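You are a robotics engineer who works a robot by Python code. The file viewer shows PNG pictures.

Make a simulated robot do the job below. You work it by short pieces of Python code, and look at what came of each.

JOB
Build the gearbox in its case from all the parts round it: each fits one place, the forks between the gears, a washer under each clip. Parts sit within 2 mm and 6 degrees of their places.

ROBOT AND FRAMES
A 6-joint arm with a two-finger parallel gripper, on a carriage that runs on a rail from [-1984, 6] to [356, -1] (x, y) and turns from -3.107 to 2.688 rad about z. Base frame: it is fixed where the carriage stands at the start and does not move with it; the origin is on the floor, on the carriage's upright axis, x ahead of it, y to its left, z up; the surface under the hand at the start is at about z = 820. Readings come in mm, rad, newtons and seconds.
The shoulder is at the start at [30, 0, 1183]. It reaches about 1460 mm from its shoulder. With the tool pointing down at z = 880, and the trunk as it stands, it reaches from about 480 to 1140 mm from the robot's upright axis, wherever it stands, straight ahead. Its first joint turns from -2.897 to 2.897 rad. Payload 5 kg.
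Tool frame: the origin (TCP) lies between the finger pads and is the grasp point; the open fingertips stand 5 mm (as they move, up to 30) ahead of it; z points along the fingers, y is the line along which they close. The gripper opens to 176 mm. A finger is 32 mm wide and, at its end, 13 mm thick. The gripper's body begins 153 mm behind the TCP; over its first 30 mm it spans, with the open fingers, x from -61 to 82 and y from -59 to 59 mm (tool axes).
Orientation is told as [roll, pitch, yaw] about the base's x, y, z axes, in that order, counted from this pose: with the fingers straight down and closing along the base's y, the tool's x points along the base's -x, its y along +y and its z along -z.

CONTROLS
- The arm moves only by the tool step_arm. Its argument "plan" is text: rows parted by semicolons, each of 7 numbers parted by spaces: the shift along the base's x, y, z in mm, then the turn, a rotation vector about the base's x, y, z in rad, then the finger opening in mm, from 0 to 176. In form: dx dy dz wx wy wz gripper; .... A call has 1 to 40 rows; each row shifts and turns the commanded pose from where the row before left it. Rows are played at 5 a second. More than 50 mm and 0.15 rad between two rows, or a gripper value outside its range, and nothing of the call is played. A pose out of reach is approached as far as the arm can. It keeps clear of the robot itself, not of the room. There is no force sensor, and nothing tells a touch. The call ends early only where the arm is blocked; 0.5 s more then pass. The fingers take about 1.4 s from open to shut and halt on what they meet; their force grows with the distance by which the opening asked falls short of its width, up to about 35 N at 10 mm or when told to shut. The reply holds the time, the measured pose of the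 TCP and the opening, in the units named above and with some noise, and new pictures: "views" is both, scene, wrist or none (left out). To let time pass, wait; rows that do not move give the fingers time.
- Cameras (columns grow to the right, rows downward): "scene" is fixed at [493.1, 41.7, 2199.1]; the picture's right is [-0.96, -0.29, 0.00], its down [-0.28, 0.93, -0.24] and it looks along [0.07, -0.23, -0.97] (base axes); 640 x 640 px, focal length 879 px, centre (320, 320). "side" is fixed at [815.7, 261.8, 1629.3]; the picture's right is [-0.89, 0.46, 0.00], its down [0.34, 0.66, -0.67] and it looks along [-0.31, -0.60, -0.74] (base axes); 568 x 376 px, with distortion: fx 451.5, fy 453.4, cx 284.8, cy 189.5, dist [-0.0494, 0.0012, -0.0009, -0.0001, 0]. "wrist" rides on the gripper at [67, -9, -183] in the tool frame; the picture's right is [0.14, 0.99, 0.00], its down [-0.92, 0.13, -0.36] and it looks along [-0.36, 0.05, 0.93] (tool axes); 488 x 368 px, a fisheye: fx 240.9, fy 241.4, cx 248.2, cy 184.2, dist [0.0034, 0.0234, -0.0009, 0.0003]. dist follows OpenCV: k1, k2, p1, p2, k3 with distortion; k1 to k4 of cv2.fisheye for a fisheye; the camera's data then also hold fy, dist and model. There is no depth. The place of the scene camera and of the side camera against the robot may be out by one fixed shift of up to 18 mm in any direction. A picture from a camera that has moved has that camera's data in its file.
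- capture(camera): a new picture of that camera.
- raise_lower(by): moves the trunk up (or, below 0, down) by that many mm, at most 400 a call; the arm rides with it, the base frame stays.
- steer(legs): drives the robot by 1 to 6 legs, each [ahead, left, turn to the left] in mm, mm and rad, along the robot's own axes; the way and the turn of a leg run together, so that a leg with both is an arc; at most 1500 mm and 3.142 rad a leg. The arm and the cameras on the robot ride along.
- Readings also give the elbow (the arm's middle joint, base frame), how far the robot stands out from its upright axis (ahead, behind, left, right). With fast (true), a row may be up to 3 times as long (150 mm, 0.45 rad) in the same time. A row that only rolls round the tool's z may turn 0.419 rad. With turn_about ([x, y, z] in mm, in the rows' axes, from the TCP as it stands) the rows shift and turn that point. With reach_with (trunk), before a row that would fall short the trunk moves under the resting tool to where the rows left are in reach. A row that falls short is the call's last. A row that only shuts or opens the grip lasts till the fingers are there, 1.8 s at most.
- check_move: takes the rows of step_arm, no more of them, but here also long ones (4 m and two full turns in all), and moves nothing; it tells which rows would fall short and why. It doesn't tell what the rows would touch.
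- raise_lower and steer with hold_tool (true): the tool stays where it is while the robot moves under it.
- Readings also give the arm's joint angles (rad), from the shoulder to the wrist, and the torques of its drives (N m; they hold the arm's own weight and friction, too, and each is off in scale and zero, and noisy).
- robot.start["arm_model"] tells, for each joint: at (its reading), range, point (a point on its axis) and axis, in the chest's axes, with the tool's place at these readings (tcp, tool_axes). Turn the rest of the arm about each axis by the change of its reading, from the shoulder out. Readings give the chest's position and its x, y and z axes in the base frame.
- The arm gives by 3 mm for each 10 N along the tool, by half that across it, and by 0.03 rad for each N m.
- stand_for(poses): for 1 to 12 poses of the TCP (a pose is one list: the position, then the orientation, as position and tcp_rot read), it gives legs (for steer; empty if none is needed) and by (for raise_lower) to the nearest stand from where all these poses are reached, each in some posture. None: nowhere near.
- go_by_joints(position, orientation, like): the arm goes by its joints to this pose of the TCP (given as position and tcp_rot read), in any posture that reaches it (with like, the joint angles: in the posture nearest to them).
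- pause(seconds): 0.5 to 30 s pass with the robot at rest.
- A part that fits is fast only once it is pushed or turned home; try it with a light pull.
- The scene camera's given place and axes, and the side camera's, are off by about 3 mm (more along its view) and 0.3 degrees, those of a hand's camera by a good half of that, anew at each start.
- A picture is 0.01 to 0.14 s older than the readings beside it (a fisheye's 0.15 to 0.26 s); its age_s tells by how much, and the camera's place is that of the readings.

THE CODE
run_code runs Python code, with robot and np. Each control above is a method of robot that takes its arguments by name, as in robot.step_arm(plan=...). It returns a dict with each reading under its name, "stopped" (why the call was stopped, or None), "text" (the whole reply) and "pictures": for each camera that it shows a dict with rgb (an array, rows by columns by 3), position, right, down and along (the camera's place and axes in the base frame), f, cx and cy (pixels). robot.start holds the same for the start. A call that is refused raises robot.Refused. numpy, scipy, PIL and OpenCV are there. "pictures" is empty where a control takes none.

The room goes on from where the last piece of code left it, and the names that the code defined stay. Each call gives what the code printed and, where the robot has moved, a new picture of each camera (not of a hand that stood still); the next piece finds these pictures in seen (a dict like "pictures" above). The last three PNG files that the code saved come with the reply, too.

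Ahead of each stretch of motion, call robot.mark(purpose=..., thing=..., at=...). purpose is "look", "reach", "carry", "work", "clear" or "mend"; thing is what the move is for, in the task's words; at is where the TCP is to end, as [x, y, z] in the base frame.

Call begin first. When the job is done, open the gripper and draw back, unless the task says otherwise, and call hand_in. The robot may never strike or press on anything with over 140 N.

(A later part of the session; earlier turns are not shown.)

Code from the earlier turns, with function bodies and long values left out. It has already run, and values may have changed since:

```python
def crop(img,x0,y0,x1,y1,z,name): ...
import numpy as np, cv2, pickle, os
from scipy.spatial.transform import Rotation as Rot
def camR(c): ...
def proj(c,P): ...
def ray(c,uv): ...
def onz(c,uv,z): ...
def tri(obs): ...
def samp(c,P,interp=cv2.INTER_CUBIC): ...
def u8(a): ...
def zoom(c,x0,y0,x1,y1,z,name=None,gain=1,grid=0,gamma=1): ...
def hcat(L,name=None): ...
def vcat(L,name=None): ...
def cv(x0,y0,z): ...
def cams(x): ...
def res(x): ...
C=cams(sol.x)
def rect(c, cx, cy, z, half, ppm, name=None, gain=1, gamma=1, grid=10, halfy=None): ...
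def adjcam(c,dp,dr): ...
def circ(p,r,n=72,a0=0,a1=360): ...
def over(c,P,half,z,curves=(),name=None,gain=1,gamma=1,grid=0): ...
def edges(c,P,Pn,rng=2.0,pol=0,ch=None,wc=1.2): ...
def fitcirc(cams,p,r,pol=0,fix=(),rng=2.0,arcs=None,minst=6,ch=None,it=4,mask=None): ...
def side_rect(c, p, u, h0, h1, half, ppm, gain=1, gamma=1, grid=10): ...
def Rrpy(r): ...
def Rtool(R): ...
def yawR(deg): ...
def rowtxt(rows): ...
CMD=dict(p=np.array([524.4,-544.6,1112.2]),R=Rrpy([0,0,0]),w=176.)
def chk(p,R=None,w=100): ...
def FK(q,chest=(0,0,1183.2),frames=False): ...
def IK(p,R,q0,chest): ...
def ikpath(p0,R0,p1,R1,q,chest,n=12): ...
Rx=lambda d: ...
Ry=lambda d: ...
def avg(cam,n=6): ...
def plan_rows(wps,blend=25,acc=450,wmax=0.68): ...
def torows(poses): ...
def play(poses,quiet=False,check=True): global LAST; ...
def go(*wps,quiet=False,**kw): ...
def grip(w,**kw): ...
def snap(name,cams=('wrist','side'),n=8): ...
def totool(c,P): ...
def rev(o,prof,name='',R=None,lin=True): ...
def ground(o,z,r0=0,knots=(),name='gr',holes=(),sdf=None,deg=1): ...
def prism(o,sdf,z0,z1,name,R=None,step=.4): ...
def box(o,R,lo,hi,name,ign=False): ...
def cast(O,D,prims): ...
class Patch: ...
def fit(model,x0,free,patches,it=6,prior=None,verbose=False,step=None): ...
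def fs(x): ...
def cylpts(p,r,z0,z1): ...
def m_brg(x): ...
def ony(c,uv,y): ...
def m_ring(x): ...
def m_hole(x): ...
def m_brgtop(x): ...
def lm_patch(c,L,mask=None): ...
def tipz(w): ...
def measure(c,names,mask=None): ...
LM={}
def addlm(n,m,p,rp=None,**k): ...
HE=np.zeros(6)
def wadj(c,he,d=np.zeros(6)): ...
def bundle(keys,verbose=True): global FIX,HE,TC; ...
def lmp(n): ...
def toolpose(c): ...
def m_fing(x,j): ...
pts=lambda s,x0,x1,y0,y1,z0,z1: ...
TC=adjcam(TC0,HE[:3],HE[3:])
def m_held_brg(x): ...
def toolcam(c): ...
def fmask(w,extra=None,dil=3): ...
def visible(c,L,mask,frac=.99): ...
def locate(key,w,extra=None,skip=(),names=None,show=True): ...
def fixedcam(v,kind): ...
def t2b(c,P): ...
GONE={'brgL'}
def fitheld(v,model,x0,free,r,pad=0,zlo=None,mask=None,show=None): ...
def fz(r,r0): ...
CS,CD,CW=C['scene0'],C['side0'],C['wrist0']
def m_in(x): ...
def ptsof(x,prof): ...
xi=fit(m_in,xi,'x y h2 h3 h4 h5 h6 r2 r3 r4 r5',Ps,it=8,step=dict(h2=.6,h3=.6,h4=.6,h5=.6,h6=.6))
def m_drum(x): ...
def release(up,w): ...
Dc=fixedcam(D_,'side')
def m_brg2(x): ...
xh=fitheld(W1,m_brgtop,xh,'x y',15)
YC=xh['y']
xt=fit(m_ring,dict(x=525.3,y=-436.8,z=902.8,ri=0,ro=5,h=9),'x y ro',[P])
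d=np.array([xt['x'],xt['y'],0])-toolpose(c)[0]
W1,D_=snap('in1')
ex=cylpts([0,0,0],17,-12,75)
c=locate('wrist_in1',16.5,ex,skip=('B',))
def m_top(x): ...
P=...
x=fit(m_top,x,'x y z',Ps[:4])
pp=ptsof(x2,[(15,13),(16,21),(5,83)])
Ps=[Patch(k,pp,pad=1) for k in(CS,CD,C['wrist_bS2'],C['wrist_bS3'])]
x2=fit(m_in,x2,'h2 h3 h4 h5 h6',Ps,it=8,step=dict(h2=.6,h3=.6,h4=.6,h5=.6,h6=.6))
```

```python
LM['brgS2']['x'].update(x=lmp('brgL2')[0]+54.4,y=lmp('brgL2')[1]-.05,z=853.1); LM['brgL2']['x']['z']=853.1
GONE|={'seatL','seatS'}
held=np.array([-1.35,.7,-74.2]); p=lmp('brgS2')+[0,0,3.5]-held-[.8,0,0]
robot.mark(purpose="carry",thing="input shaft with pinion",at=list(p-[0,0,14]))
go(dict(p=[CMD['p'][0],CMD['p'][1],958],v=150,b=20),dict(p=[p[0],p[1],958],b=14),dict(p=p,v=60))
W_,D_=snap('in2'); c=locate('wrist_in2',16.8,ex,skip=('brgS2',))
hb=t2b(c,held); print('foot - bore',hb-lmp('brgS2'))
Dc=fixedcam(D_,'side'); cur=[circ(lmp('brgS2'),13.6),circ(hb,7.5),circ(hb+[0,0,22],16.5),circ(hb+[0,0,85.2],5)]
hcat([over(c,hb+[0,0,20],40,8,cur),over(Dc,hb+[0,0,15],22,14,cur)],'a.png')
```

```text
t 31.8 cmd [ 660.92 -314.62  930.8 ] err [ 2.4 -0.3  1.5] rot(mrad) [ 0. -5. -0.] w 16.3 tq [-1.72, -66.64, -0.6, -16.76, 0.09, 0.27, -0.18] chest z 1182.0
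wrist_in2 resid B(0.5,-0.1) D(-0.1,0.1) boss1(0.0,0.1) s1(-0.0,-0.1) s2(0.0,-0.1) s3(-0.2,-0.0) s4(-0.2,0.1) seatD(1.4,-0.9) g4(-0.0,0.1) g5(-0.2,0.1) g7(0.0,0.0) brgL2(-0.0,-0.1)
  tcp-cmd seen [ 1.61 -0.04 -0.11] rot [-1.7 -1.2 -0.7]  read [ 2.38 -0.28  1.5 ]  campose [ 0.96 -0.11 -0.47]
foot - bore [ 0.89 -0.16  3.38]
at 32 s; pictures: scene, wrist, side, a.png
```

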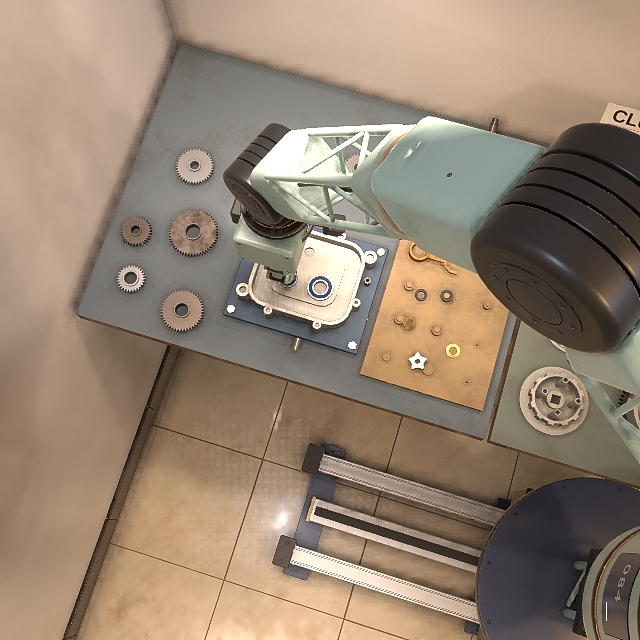

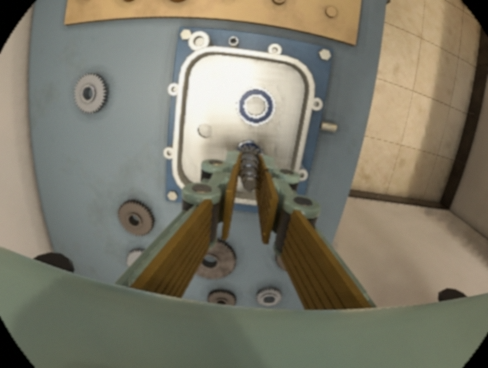

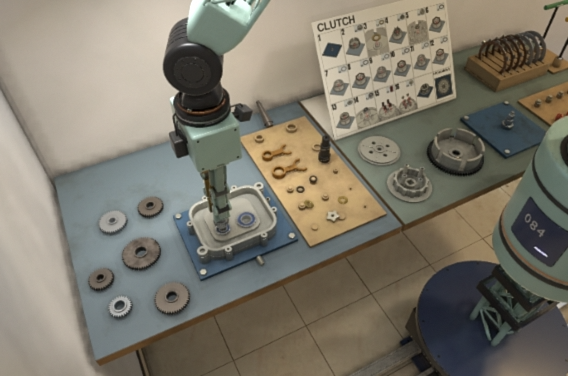

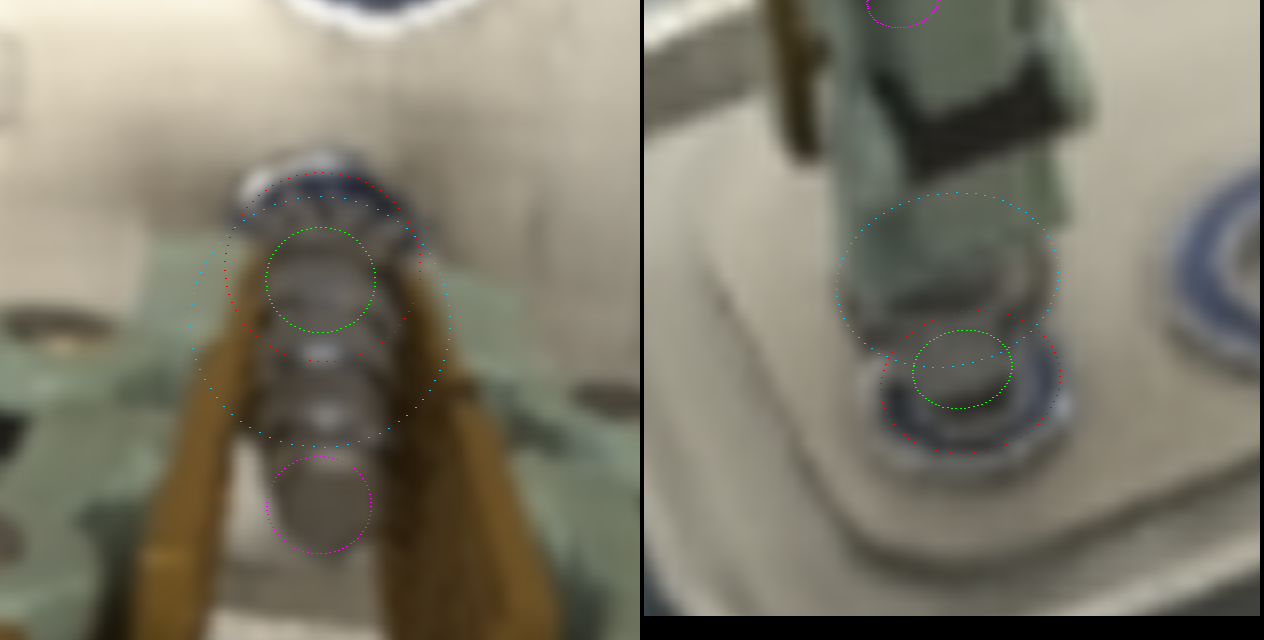

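```python
r0=LAST; p=CMD['p']+[-.85,0,0]
r=go(dict(p=p+[0,0,-1],v=20),dict(p=p+[0,0,-7],v=14)); f=fz(r,r0); print('force',f)
if f<4.5:
    robot.mark(purpose="work",thing="input shaft with pinion",at=list(p-[0,0,14]))
    r=go(dict(p=p+[0,0,-18.5],v=18)); print('force',fz(r,r0))
W_,D_=snap('in3'); c=locate('wrist_in3',16.8,ex,skip=('brgS2',))
hb=t2b(c,held); print('foot - bore',hb-lmp('brgS2'))
```

```text
t 33.6 cmd [ 660.07 -314.62  923.8 ] err [1.  0.8 3. ] rot(mrad) [ 0. -5. -0.] w 16.3 tq [-3.92, -67.69, 0.94, -16.04, 0.03, 0.22, 0.03] chest z 1182.0
force -0.8479777905283488
t 34.5 cmd [ 660.07 -314.62  912.3 ] err [1.6 1.1 4.9] rot(mrad) [-2. -7. -1.] w 16.3 tq [-2.15, -57.83, 0.41, -11.62, -0.21, 0.63, 0.45] chest z 1182.2
force 11.914662701903932
wrist_in3 resid B(-0.1,-0.1) D(0.2,0.1) boss1(0.2,0.1) s1(-0.3,0.3) s2(0.2,0.3) s3(0.1,0.0) s4(-0.2,-0.1) seatD(-0.5,0.0) g4(0.5,-0.2) g5(-0.0,0.1) brgL2(0.0,-0.1)
  tcp-cmd seen [1.26 1.03 4.88] rot [-2.4 -4.4 -1.5]  read [1.63 1.12 4.9 ]  campose [1.9  0.33 4.73]
foot - bore [ -0.06   0.85 -10.13]
at 35 s; pictures: scene, wrist, side
```

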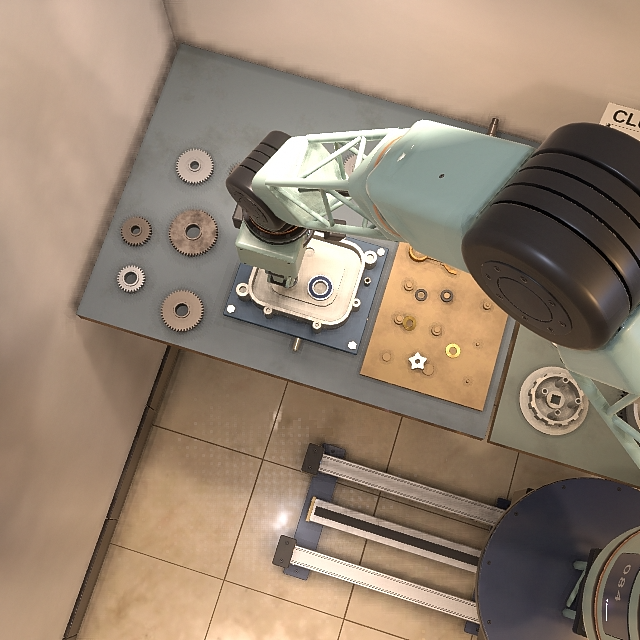

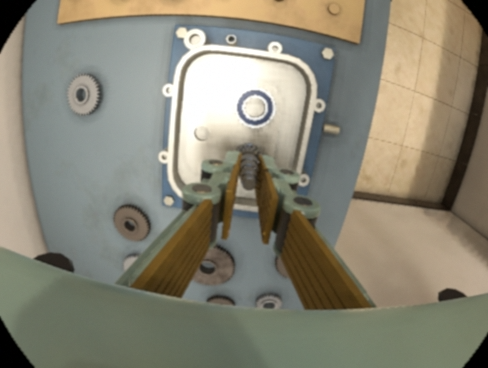

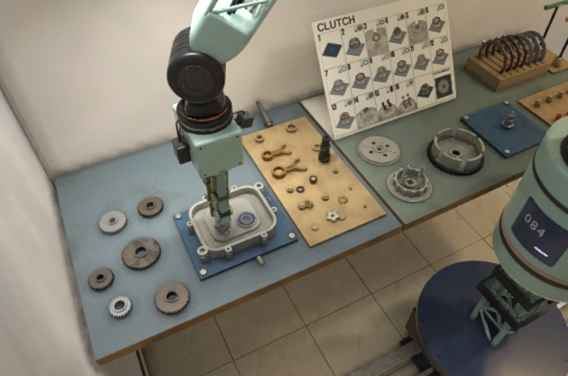

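```python
S_,=snap('in3',('scene',)); Sc=fixedcam(S_,'scene'); Dc=fixedcam(D_,'side')
def axisR(u):
    u=np.array(u,float); u/=np.linalg.norm(u); a=np.array([1.,0,0]); a-=u*(a@u); a/=np.linalg.norm(a); return np.stack([a,np.cross(u,a),u],1)
OUTP=[(0,86),(5,86),(5,76),(7,76),(7,60),(8.5,60),(8.5,44),(10,44),(10,28),(11.5,28),(11.5,12),(13,12),(13,10),(10,10),(10,0),(0,0)]
def m_lean(x):
    u=[x['ux']/80,-np.cos(x['e']/80),np.sin(x['e']/80)]; R=axisR(u); o=np.array([x['x'],x['y'],x['z']])-40*R[:,2]
    pr=[(0,x['L']),(5,x['L'])]+OUTP[2:10]+[(11.5,x['hf']+2),(x['rf'],x['hf']+2),(x['rf'],x['hf']),(10,x['hf']),(10,x['h0']),(0,x['h0'])]
    return rev(o,pr,'s',R=R)+box([0,0,0],None,[307,-593.5,810],[507,-204,827.4],'board')+box([0,0,0],None,[200,-700,700],[900,-673.5,1000],'wall')+ground([413,-630],819.8,deg=2)
xo=dict(x=412.7,y=-632,z=844,e=27,ux=0,L=86,hf=10,rf=13,h0=0)
pp=np.array([[412.7+a,y,z] for a in(-1,1) for a,y,z in((a*13,-592,825),(a*13,-595,843),(a*7,-676,865),(a*7,-672,853))])
Ps=[Patch(k,pp,pad=2) for k in(CS,CD,C['wrist_in0'],C['wrist_in1'],CW)]
xo=fit(m_lean,xo,'x y z e ux L hf rf',Ps,it=10); print(fs(xo),np.degrees(xo['e']/80))
vcat([hcat([P.show(5,gamma=.7) for P in Ps[:2]]),Ps[2].show(5,gamma=.7),Ps[3].show(5,gamma=.7)],'a.png')
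tp,Rt=toolpose(c)
def wire(lo,hi): 
    return np.concatenate([np.linspace(a,b,25) for a,b in [([x,y,lo[2]],[x,y,hi[2]]) for x in(lo[0],hi[0]) for y in(lo[1],hi[1])]+[([x,lo[1],z],[x,hi[1],z]) for x in(lo[0],hi[0]) for z in(lo[2],hi[2])]+[([lo[0],y,z],[hi[0],y,z]) for y in(lo[1],hi[1]) for z in(lo[2],hi[2])]])
cur=[tp+wire([-61,-59,-183],[82,59,-153])@Rt.T,tp+np.linspace([0,0,30],[0,0,-333],100)@Rt.T]
hcat([over(Dc,tp+[0,0,190],95,4,cur,grid=10,gamma=.7),over(CS,[524,-545,1300],80,3.5,grid=10,gamma=.7)],'b.png')
```

```text
x=411.90(0.08) y=-630.29(0.10) z=841.14(0.16) e=30.00(0.29) ux=0.89(0.15) L=87.16(2.42) hf=11.24(0.30) rf=12.66(0.35) rms[19.4, 3.8, 13.9, 13.4, 3.4] 21.48831080468933
at 35 s; pictures: a.png, b.png
```

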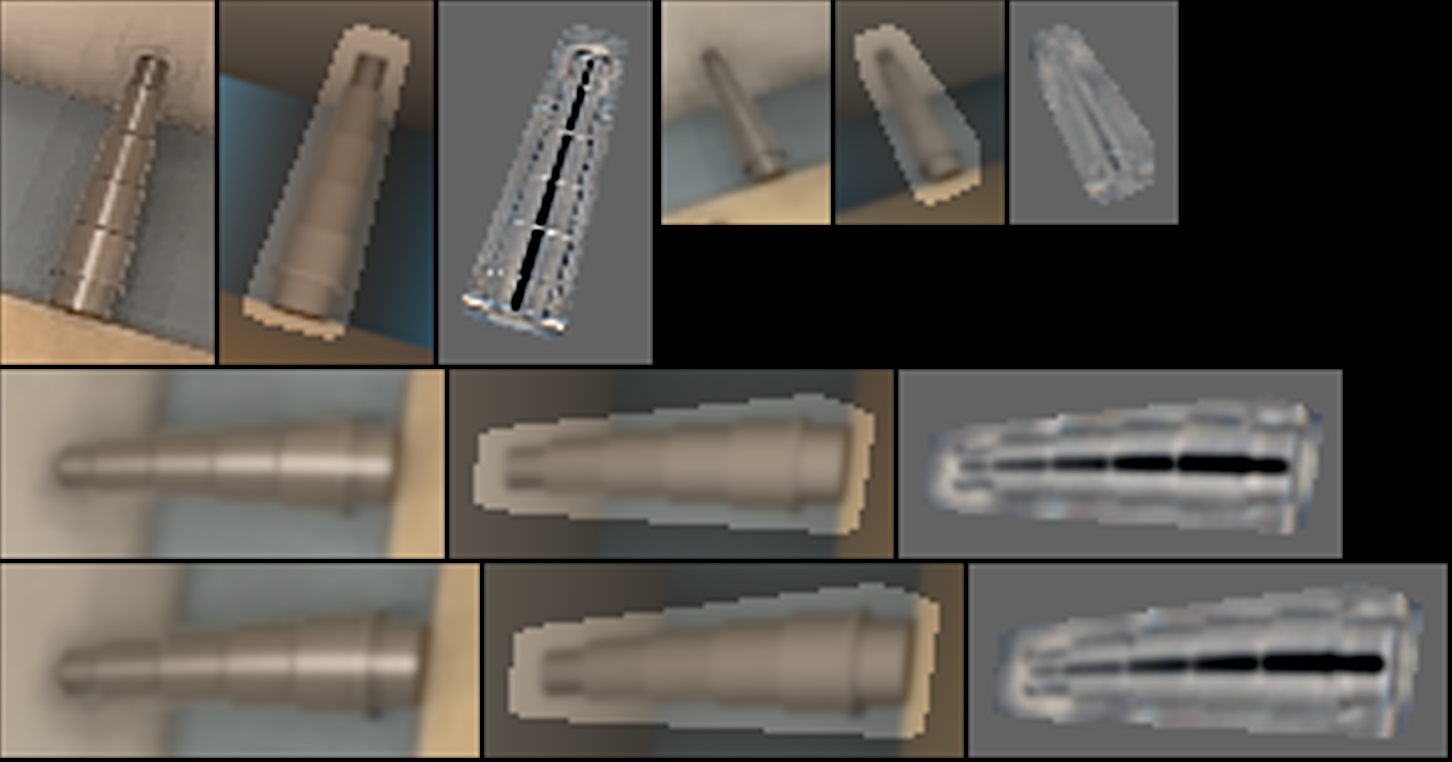

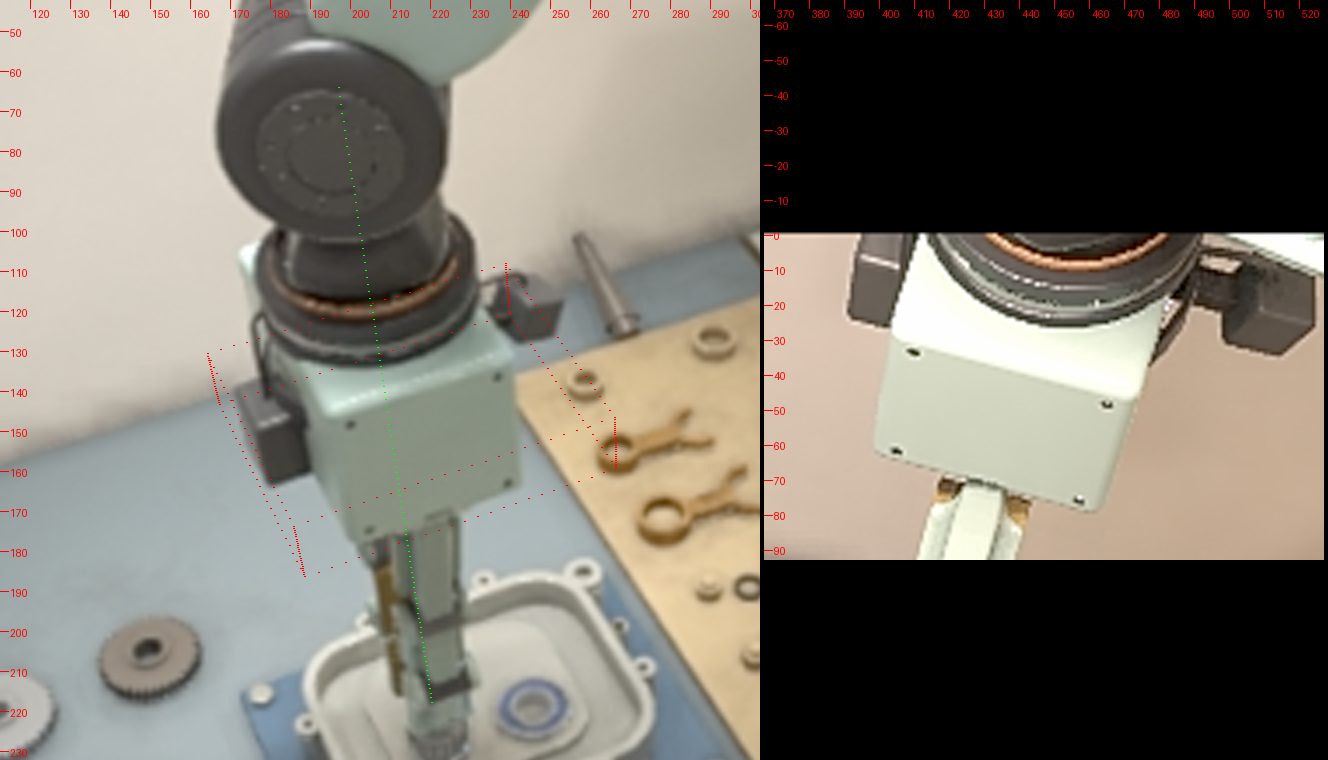

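```python
CH=np.array([-92.,0.3,1182]); qn=np.array(LAST['joint angles'])
al=9.5; Rp=Rx(-al)*yawR(-90)
uo=np.array([.008,-np.cos(np.radians(21)),np.sin(np.radians(21))]); bo=np.array([412,-592.5,829.2])
gpt=bo+45*uo; pp_=gpt-Rtool(Rp)[:,2]*20; print(gpt,pp_)
qp,e,m=ikpath(CMD['p'],CMD['R'],pp_,Rp,qn,CH); print(qp,e,m)
for psi in(-30,-20,-15,-10,0,15,30,45,60):
    Rf=yawR(psi)*Rx(-al-69)*yawR(-90); pf=np.array([606,-314,888])-Rtool(Rf)[:,2]*20
    q1=ikpath(pp_,Rp,pf,Rf,qp,CH); qb=q1[0].copy(); qb[4]+=np.pi; qb[5]*=-1; qb[6]-=np.pi
    print(psi,*q1,'| other',qb, 'wrist',FK(q1[0],CH,True)[2][5][0])
```

```text
[ 412.36 -634.51  845.33] [ 412.36 -631.21  865.05]
[ 0.88  0.81  0.    1.88 -0.32  0.34  0.99] 0.0 0.652
-30 [ 0.02  1.2   0.    1.56 -1.03  1.57  2.8 ] 0.0 0.198 | other [ 0.02  1.2   0.    1.56  2.11 -1.57 -0.34] wrist [778.94 -14.42 958.37]
-20 [-0.01  1.16  0.    1.7  -1.17  1.47  2.88] 0.0 0.121 | other [-0.01  1.16  0.    1.7   1.97 -1.47 -0.26] wrist [724.29  11.06 958.37]
-15 [-0.03  1.15  0.    1.77 -1.25  1.44  2.93] 0.0 0.072 | other [-0.03  1.15  0.    1.77  1.89 -1.44 -0.21] wrist [695.51  20.13 958.37]
-10 [-0.04  1.14  0.    1.84 -1.33  1.41  2.98] 0.0 0.017 | other [-0.04  1.14  0.    1.84  1.81 -1.41 -0.16] wrist [666.05  26.66 958.37]
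0 [-0.05  1.12  0.    1.98 -1.51  1.37  3.1 ] 0.0 -0.103 | other [-0.05  1.12  0.    1.98  1.63 -1.37 -0.04] wrist [605.98  31.91 958.37]
15 [-0.03  1.11  0.    2.18 -1.82  1.4   3.28] 0.0 -0.287 | other [-0.03  1.11  0.    2.18  1.32 -1.4   0.14] wrist [516.45  20.12 958.37]
30 [ 0.03  1.13  0.    2.34 -2.16  1.55  3.42] 0.0 -0.423 | other [ 0.03  1.13  0.    2.34  0.99 -1.55  0.28] wrist [433.02 -14.44 958.37]
45 [ 0.16  1.17  0.    2.47 -2.52  1.78  3.43] 0.0 -0.438 | other [ 0.16  1.17  0.    2.47  0.62 -1.78  0.29] wrist [361.38 -69.42 958.37]
60 [ 0.37  1.21  0.    2.54 -2.97  1.96  3.24] 0.0 -0.414 | other [ 0.37  1.21  0.    2.54  0.17 -1.96  0.1 ] wrist [ 306.42 -141.06  958.37]
at 35 s; pictures: none, as the robot has not moved
```

```python
robot.mark(purpose="clear",thing="input shaft with pinion",at=[660,-314,970])
release(4.5,40); p=CMD['p'].copy()
al=11; Rp=Rx(-al)*yawR(-90); zt_=Rtool(Rp)[:,2]
gpt=bo+46.8*uo; pg=gpt-zt_*20-[.9,0,0]
robot.mark(purpose="reach",thing="output shaft",at=list(pg))
go(dict(p=p+[0,0,68],v=150,b=18),dict(p=[440,-570,985],R=Rp,b=30),dict(p=pg-zt_*80,b=25),dict(p=pg-zt_*28,v=100))
W_,D_,S_=snap('out0',('wrist','side','scene'))
c=locate('wrist_out0',40)
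pp=np.array([[412.3+a,y,z] for a in(-1,1) for a,y,z in((a*13,-590,825),(a*13,-595,843),(a*7,-674,865),(a*7,-672,853))])
cur=[np.concatenate([bo+s*uo+r*(np.cos(a)[:,None]*axisR(uo)[:,0]+np.sin(a)[:,None]*axisR(uo)[:,1]) for r,s in OUTP[1:-1] for a in[np.linspace(0,6.28,40)]])]
hcat([over(c,gpt,65,5.5,cur,gamma=.7),over(fixedcam(D_,'side'),[660,-314,885],30,10,[circ(lmp('brgS2')+[0,0,75.1],5),circ(lmp('brgS2')+[0,0,12],16.5)])],'a.png')
```

```text
t 39.9 cmd [ 411.47 -627.03  893.09] err [ 2.   0.1 -0.1] rot(mrad) [-1. -1. -0.] w 40.1 tq [-3.08, -64.89, 0.69, -13.5, -0.15, -0.19, -0.32] chest z 1182.0
wrist_out0 resid sock1(0.1,0.1) sock2(-3.0,-1.0) g5(-0.1,0.0)
  tcp-cmd seen [-0.53  1.27 -0.73] rot [ 3.5 -1.1 -1.9]  read [ 2.03  0.13 -0.09]  campose [ 1.26 -0.3  -0.65]
at 40 s; pictures: scene, wrist, side, a.png
```

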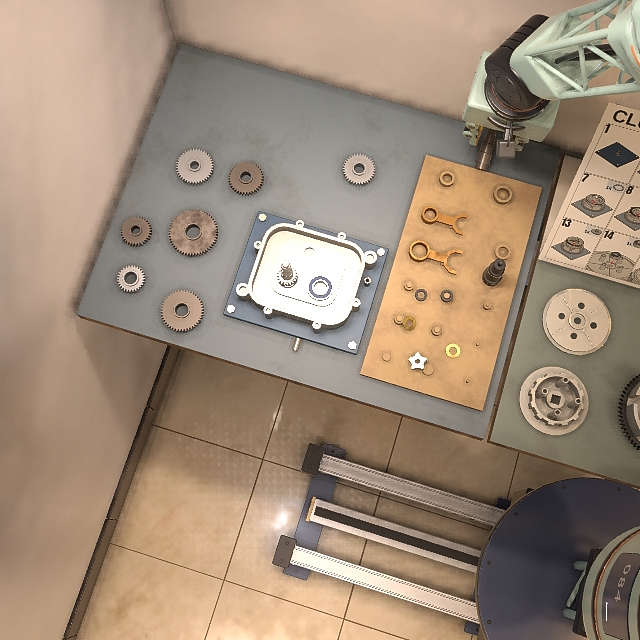

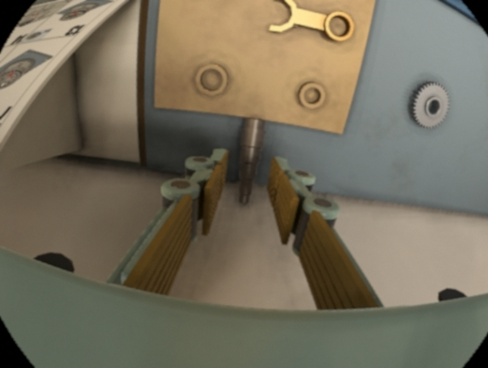

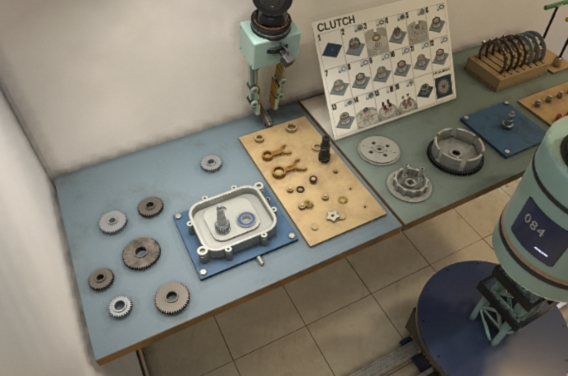

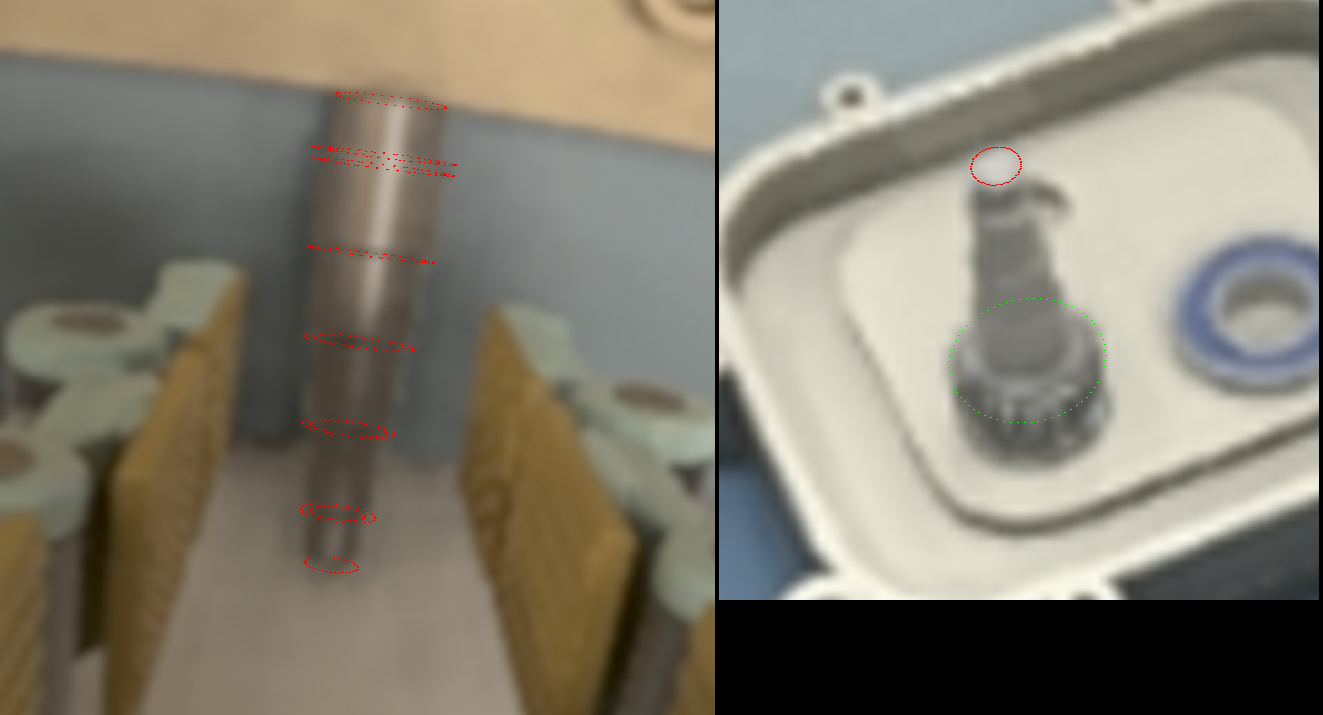

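```python
go(dict(p=pg+[-.2,-1.3,.5],v=60)); grip(10)
W1,D1_=snap('out1')
c=locate('wrist_out1',20,skip=('sock2',))
hcat([over(c,gpt,65,5.5,cur,gamma=.7),over(fixedcam(D1_,'side'),gpt,30,10,cur,gamma=.7)],'a.png')
```

```text
t 41.0 cmd [ 411.27 -633.68  866.1 ] err [ 2.  -2.4  1. ] rot(mrad) [-1. -3.  0.] w 40.1 tq [-4.5, -64.69, 0.8, -12.87, -0.15, -0.14, -0.31] chest z 1182.0
t 41.9 cmd [ 411.27 -633.68  866.1 ] err [ 1.7 -1.1 -1. ] rot(mrad) [-1. -3.  0.] w 19.2 tq [-3.26, -67.77, -1.4, -12.57, -0.33, -0.21, -0.31] chest z 1182.0
wrist_out1 resid sock1(-0.1,-0.1) g5(0.3,0.1)
  tcp-cmd seen [-0.16 -0.24 -0.66] rot [ 0.1  0.2 -0.9]  read [ 1.73 -1.12 -1.  ]  campose [ 0.45 -0.63  0.38]
at 42 s; pictures: scene, wrist, side, a.png
```

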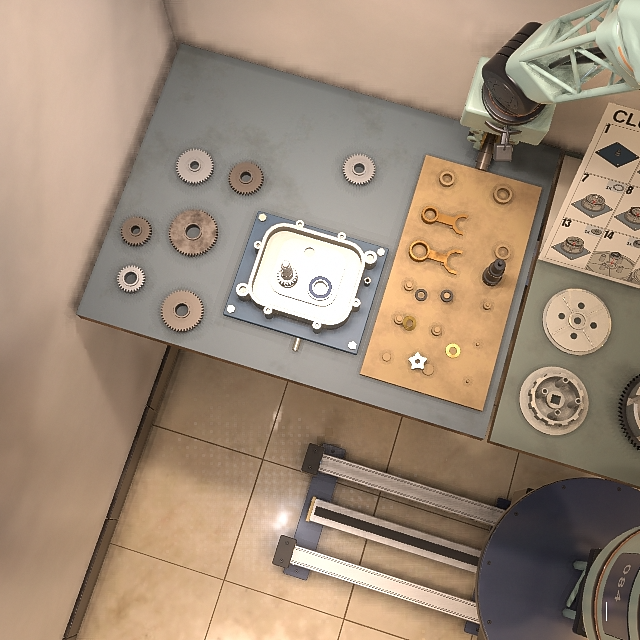

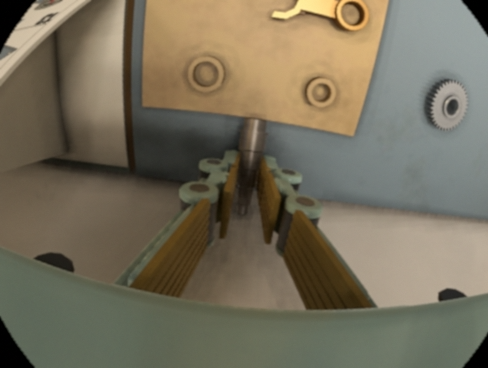

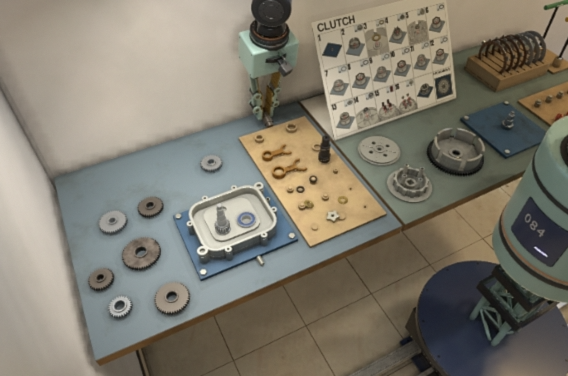

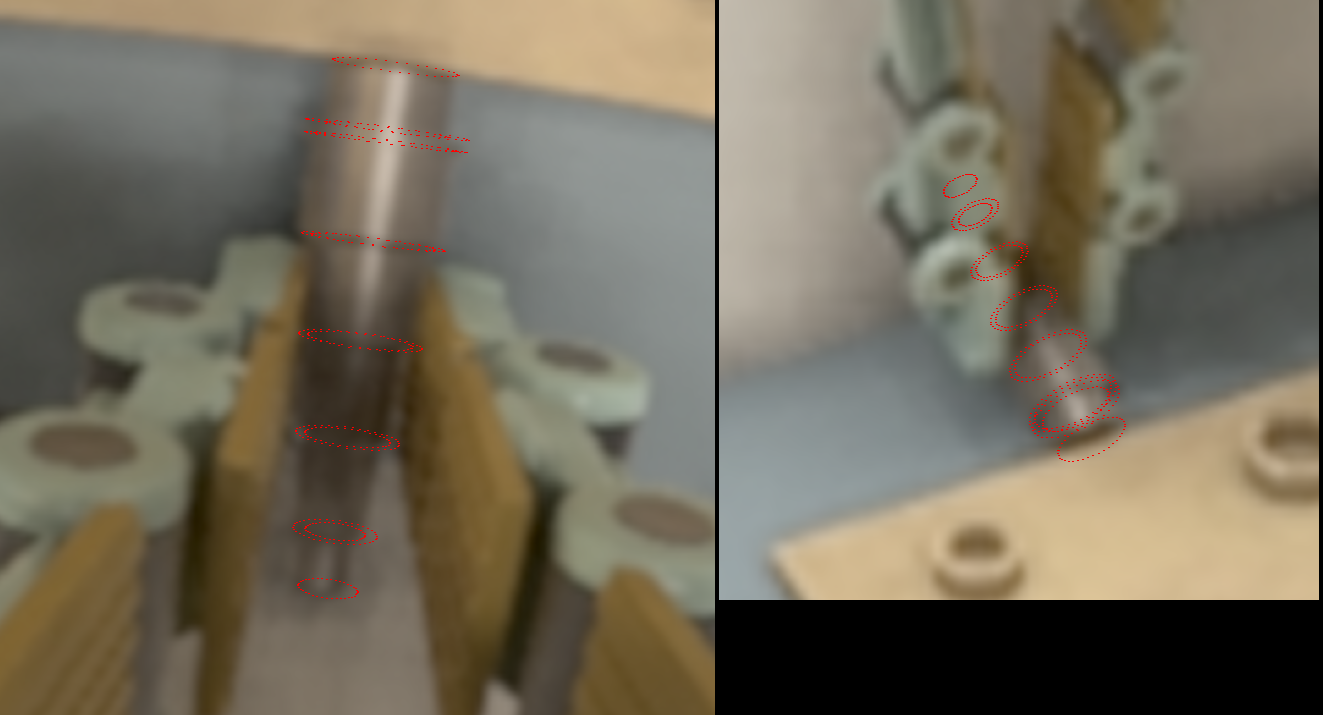

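```python
tp,Rt=toolpose(c); ft=(bo-tp)@Rt; ut=uo@Rt; print(ft,ut); ft[1]=YC; ut[1]=0; ut/=np.linalg.norm(ut)
def upright(ut,psi):
    R=yawR(-90); u=Rtool(R)@ut; a=np.arctan2(u[1],u[2]); return yawR(psi)*Rot.from_euler('x',a)*R
Rf=upright(ut,-17); print(Rtool(Rf)@ut, Rf.as_euler('xyz'))
pf=lmp('brgL2')+[0,0,12]-Rtool(Rf)@ft
p=CMD['p'].copy()
wps=[dict(p=p+[0,2,13],v=60,b=6),dict(p=p+[0,30,75],v=150,b=30),dict(p=pf+[-8,0,75],R=Rf,b=25),dict(p=pf,v=80)]
ps=plan_rows(wps); q=np.array(LAST['joint angles']); Q=[]
for a,R,w in ps: q,e,m=IK(a,R,q,CH); Q.append([*a,*q[[0,1,3,4,5,6]],m])
print(np.array(Q)[::2],pf)
print(robot.check_move(plan=rowtxt(torows(ps)))['text'])
```

```text
[47.57  0.85 27.68] [-0.98  0.01 -0.17]
[ 0. -0.  1.] [-0.   -1.4  -1.87]
[[ 411.27 -632.47  873.91    0.88    0.79    1.9    -0.39    0.32    1.06    0.67]
 [ 411.27 -616.21  913.34    0.86    0.73    1.92   -0.36    0.36    1.04    0.64]
 [ 429.09 -575.03  945.81    0.76    0.67    2.01   -0.73    0.35    1.51    0.56]
 [ 470.93 -507.77  956.87    0.53    0.67    2.1    -1.35    0.54    2.37    0.46]
 [ 512.77 -440.51  967.92    0.31    0.75    2.1    -1.41    0.84    2.68    0.33]
 [ 554.61 -373.26  978.98    0.12    0.86    2.01   -1.32    1.14    2.8     0.2 ]
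 [ 593.9  -310.17  988.94   -0.      0.99    1.86   -1.23    1.43    2.85    0.15]
 [ 604.85 -295.81  972.4    -0.02    1.05    1.8    -1.22    1.49    2.86    0.14]
 [ 608.34 -295.54  941.24   -0.02    1.09    1.78   -1.22    1.49    2.88    0.12]
 [ 610.95 -295.54  916.75   -0.02    1.13    1.76   -1.22    1.48    2.9     0.1 ]] [ 610.95 -295.54  916.75]
every row is in reach
at 42 s; pictures: scene, wrist, side
```

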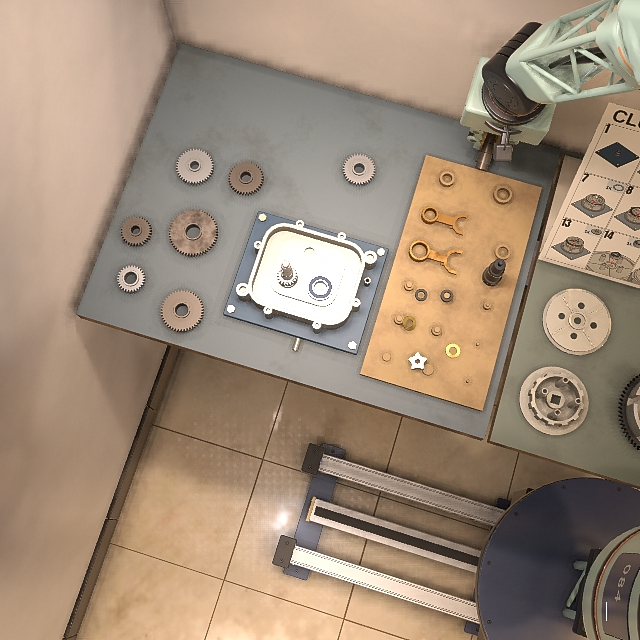

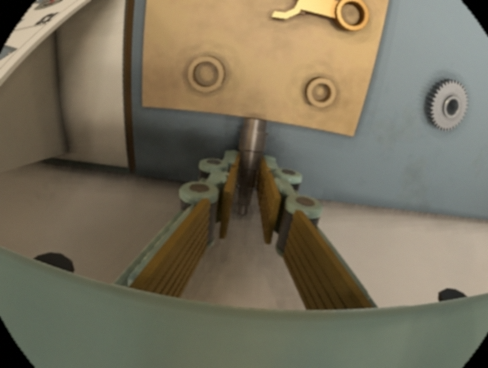

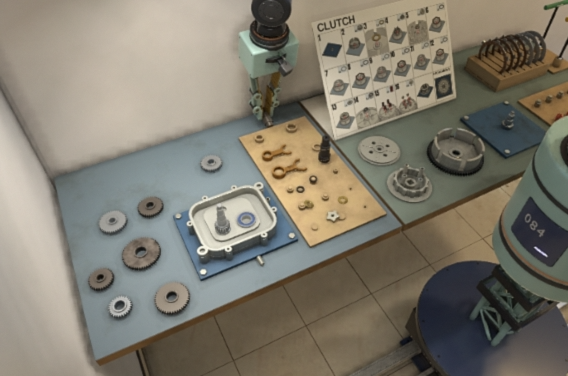

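```python
robot.mark(purpose="carry",thing="output shaft",at=list(pf-[0,0,22]))
play(ps)
W_,D_,S_=snap('out2',('wrist','side','scene')); Dc=fixedcam(D_,'side'); Sc=fixedcam(S_,'scene')
c=wadj(W_,HE); tp,Rt=toolpose(c); print(tp-CMD['p'],LAST['joint angles'])
def shaftcur(b,u,prof=OUTP[1:-1]):
    A=axisR(u); a=np.linspace(0,6.28,40)
    return np.concatenate([b+s*u+r*(np.cos(a)[:,None]*A[:,0]+np.sin(a)[:,None]*A[:,1]) for r,s in prof])
fb=tp+Rt@ft; ub=Rt@ut; print(fb,ub)
cur=[shaftcur(fb,ub,[(5,86),(7,76),(8.5,60),(11.5,28),(13,11),(10,0)]),circ(lmp('brgL2'),18.1)]
hcat([over(Sc,fb+[0,0,30],30,10,cur),over(Dc,fb+[0,0,30],30,10,cur,gamma=.8)],'a.png')
over(c,fb+[0,0,30],85,6,cur+[shaftcur(lmp('brgS2')-[0,0,10.1],np.array([0,0,1.]),[(5,85.2),(7,75.4),(8.5,59.5),(10,43.6)]),circ(lmp('s4'),6),circ(lmp('s5'),6)],name='b.png',gamma=.7)
```

```text
t 46.4 cmd [ 610.95 -295.54  916.75] err [ 1.2 -1.1  1. ] rot(mrad) [-3.  2.  3.] w 19.2 tq [-2.92, -75.74, 0.42, -4.69, -0.76, 4.2, 0.0] chest z 1182.0
[ 0.31 -0.95 -1.58] [-0.023, 1.134, 0.0, 1.751, -1.222, 1.484, 2.897]
[ 606.33 -314.89  863.54] [0. 0. 1.]
at 46 s; pictures: scene, wrist, side, a.png, b.png
```

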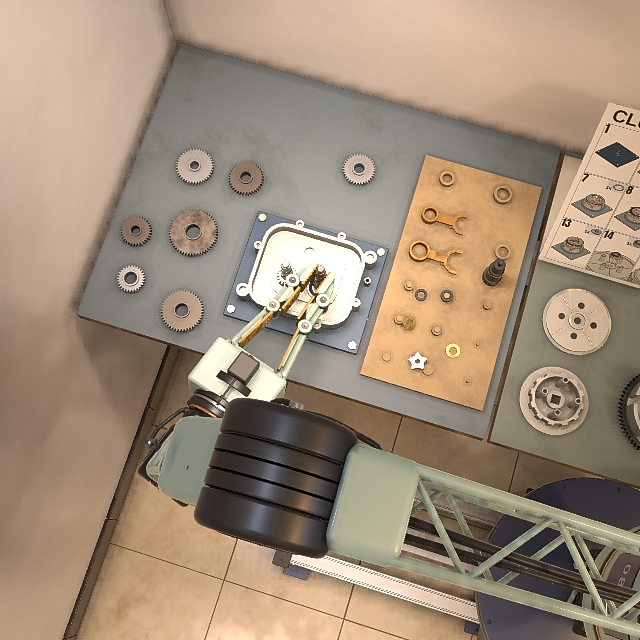

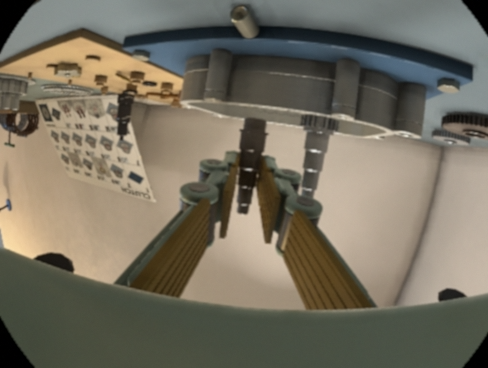

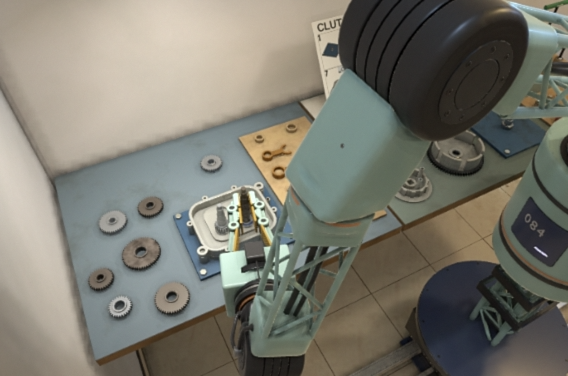

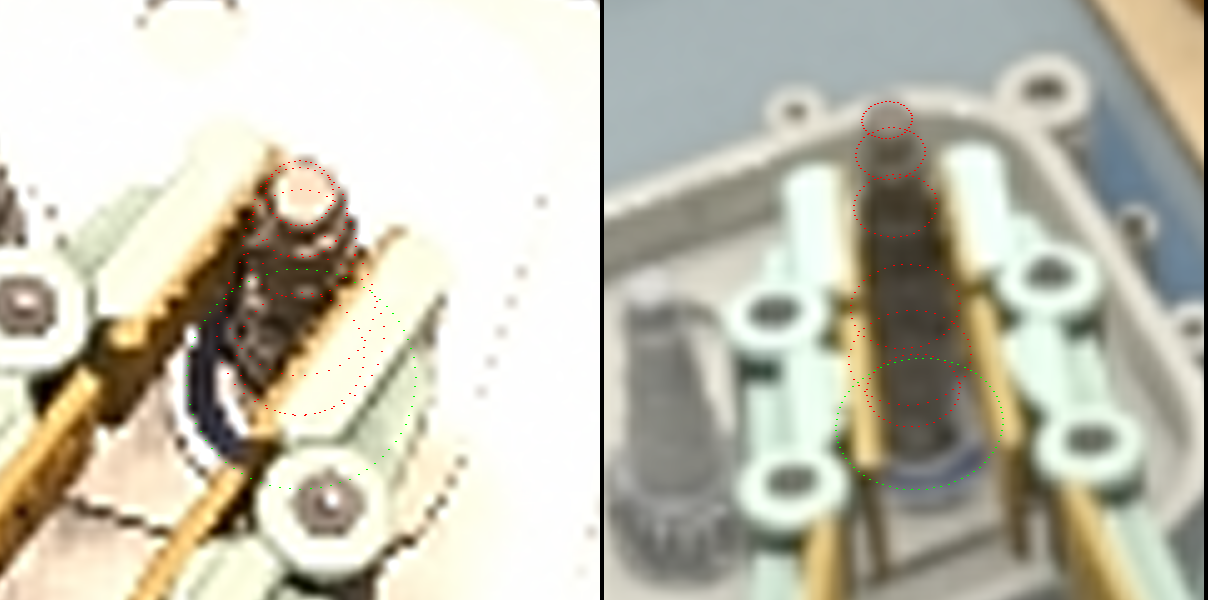

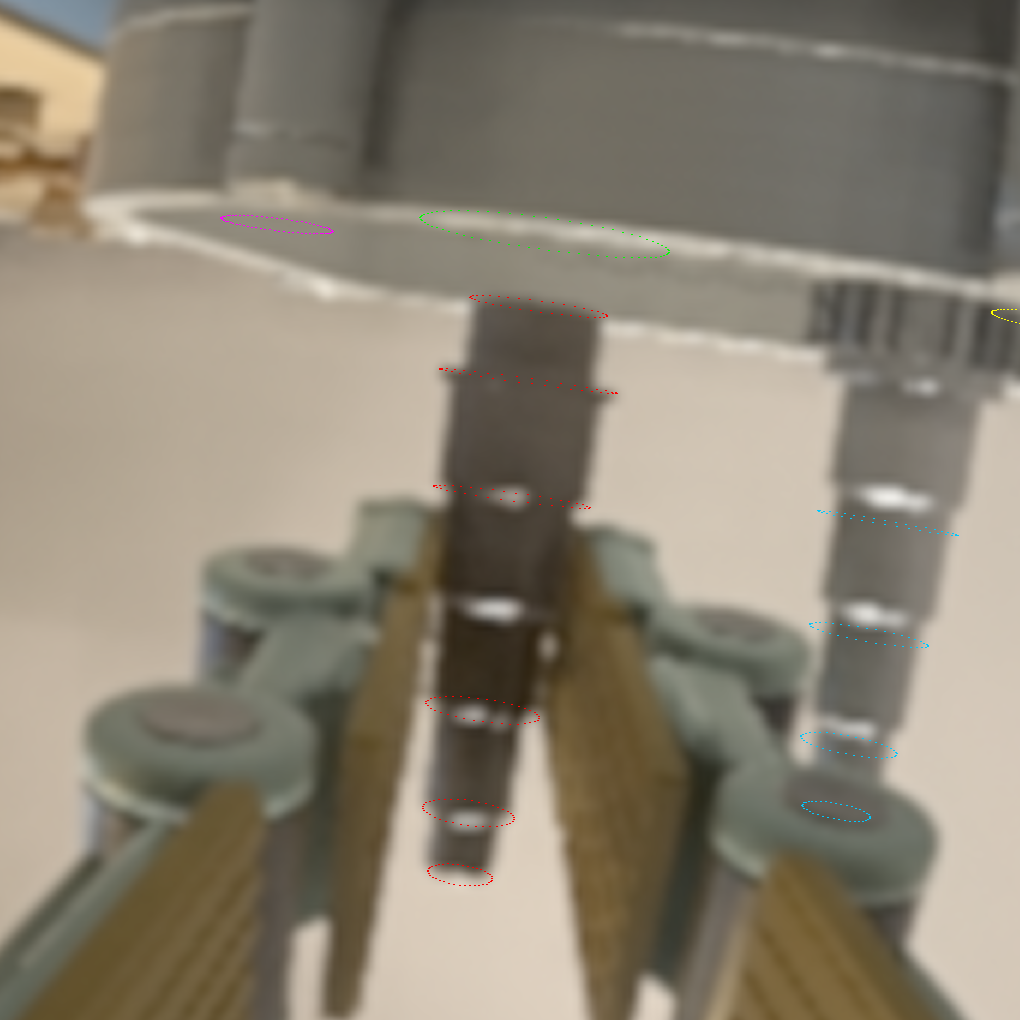

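```python
# in-hand silhouette: step heights and sideways place
def m_sil(x):
    o=np.array([ft[0]+x['a'],x['b'],ft[2]]); u=ut+[0,x['k']/86,0]; R=axisR2(u)
    pr=[(0,x['h6']),(x['r5'],x['h6']),(x['r5'],x['h5']),(x['r4'],x['h5']),(x['r4'],x['h4']),(x['r3'],x['h4']),(x['r3'],x['h3']),(x['r2'],x['h3']),(x['r2'],x['h2']),(x['r1'],x['h2']),(x['r1'],x['hf']+1),(13,x['hf']+1),(13,x['hf']),(x['r0'],x['hf']),(x['r0'],0),(0,0)]
    L=rev(o,pr,'s',R=R)+box([0,0,0],None,[-500,-500,300],[500,500,301],'bg')
    for s in(-1,1):
        ys=sorted([YC+s*9.8,YC+s*30]); L+=box([0,0,0],None,[-16,ys[0],-60],[16.5,ys[1],29.5],'f',ign=True)
    return L
def axisR2(u):
    u=np.array(u,float); u/=np.linalg.norm(u); a=np.array([0,1.,0]); a-=u*(a@u); a/=np.linalg.norm(a); return np.stack([a,np.cross(u,a),u],1)
TW=dict(W_,**{k:TC[k] for k in('position','right','down','along')})
xs=dict(a=0,b=YC,k=0,h6=85.5,h5=76,h4=60,h3=44,h2=28,hf=11,r5=5,r4=7,r3=8.5,r2=10,r1=11.5,r0=9.8)
P=Patch(TW,shaftcur(ft,ut,[(5,86),(13,11),(10,0)]),pad=3)
xs=fit(m_sil,xs,'a b k h6 h5 h4 h2 hf r5 r4 r1 r0',[P],it=8); print(fs(xs))
Pa=P.show(5,gamma=.7)
# pinion shaft in this wrist picture
def m_in2(x):
    o=[x['x'],x['y'],x['z']]
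    pr=[(0,85),(5,85),(5,75.5),(x['r4'],75.5),(x['r4'],59.5),(x['r3'],59.5),(x['r3'],43.5),(x['r2'],43.5),(x['r2'],x['h2']),(13,x['h2']),(13,x['h1']),(16,x['h1']),(16,11)]
    return rev(o,pr,'s')+box([0,0,0],None,[0,-700,0],[1500,-690,2000],'bg')
b2=lmp('brgS2'); x=dict(x=b2[0],y=b2[1],z=840,r4=7,r3=8.5,r2=10,h2=27.5,h1=22)
P=Patch(c,cylpts(b2,10.5,871,910),pad=3,mask=fmask(19.2,dil=1)); x=fit(m_in2,x,'x z r4 r3 r2',[P],it=8); print(fs(x),b2)
hcat([Pa,P.show(5,gamma=.7)],'a.png')
hcat([zoom(Dc,236,205,258,232,24,gamma=.45,grid=5),zoom(Sc,304,262,334,302,16,gamma=.8,grid=5)],'b.png')
```

```text
a=0.77(0.04) b=0.72(0.04) k=-0.46(0.07) h6=85.22(0.07) h5=75.65(0.10) h4=59.55(0.10) h2=30.04(0.21) hf=11.84(0.09) r5=5.18(0.07) r4=6.64(0.05) r1=10.93(0.04) r0=9.54(0.06) rms[16.8]
x=660.986(0.019) z=839.24(0.06) r4=6.67(0.04) r3=8.18(0.03) r2=9.64(0.03) rms[20.4] [ 660.37 -313.92  853.1 ]
at 46 s; pictures: a.png, b.png
```

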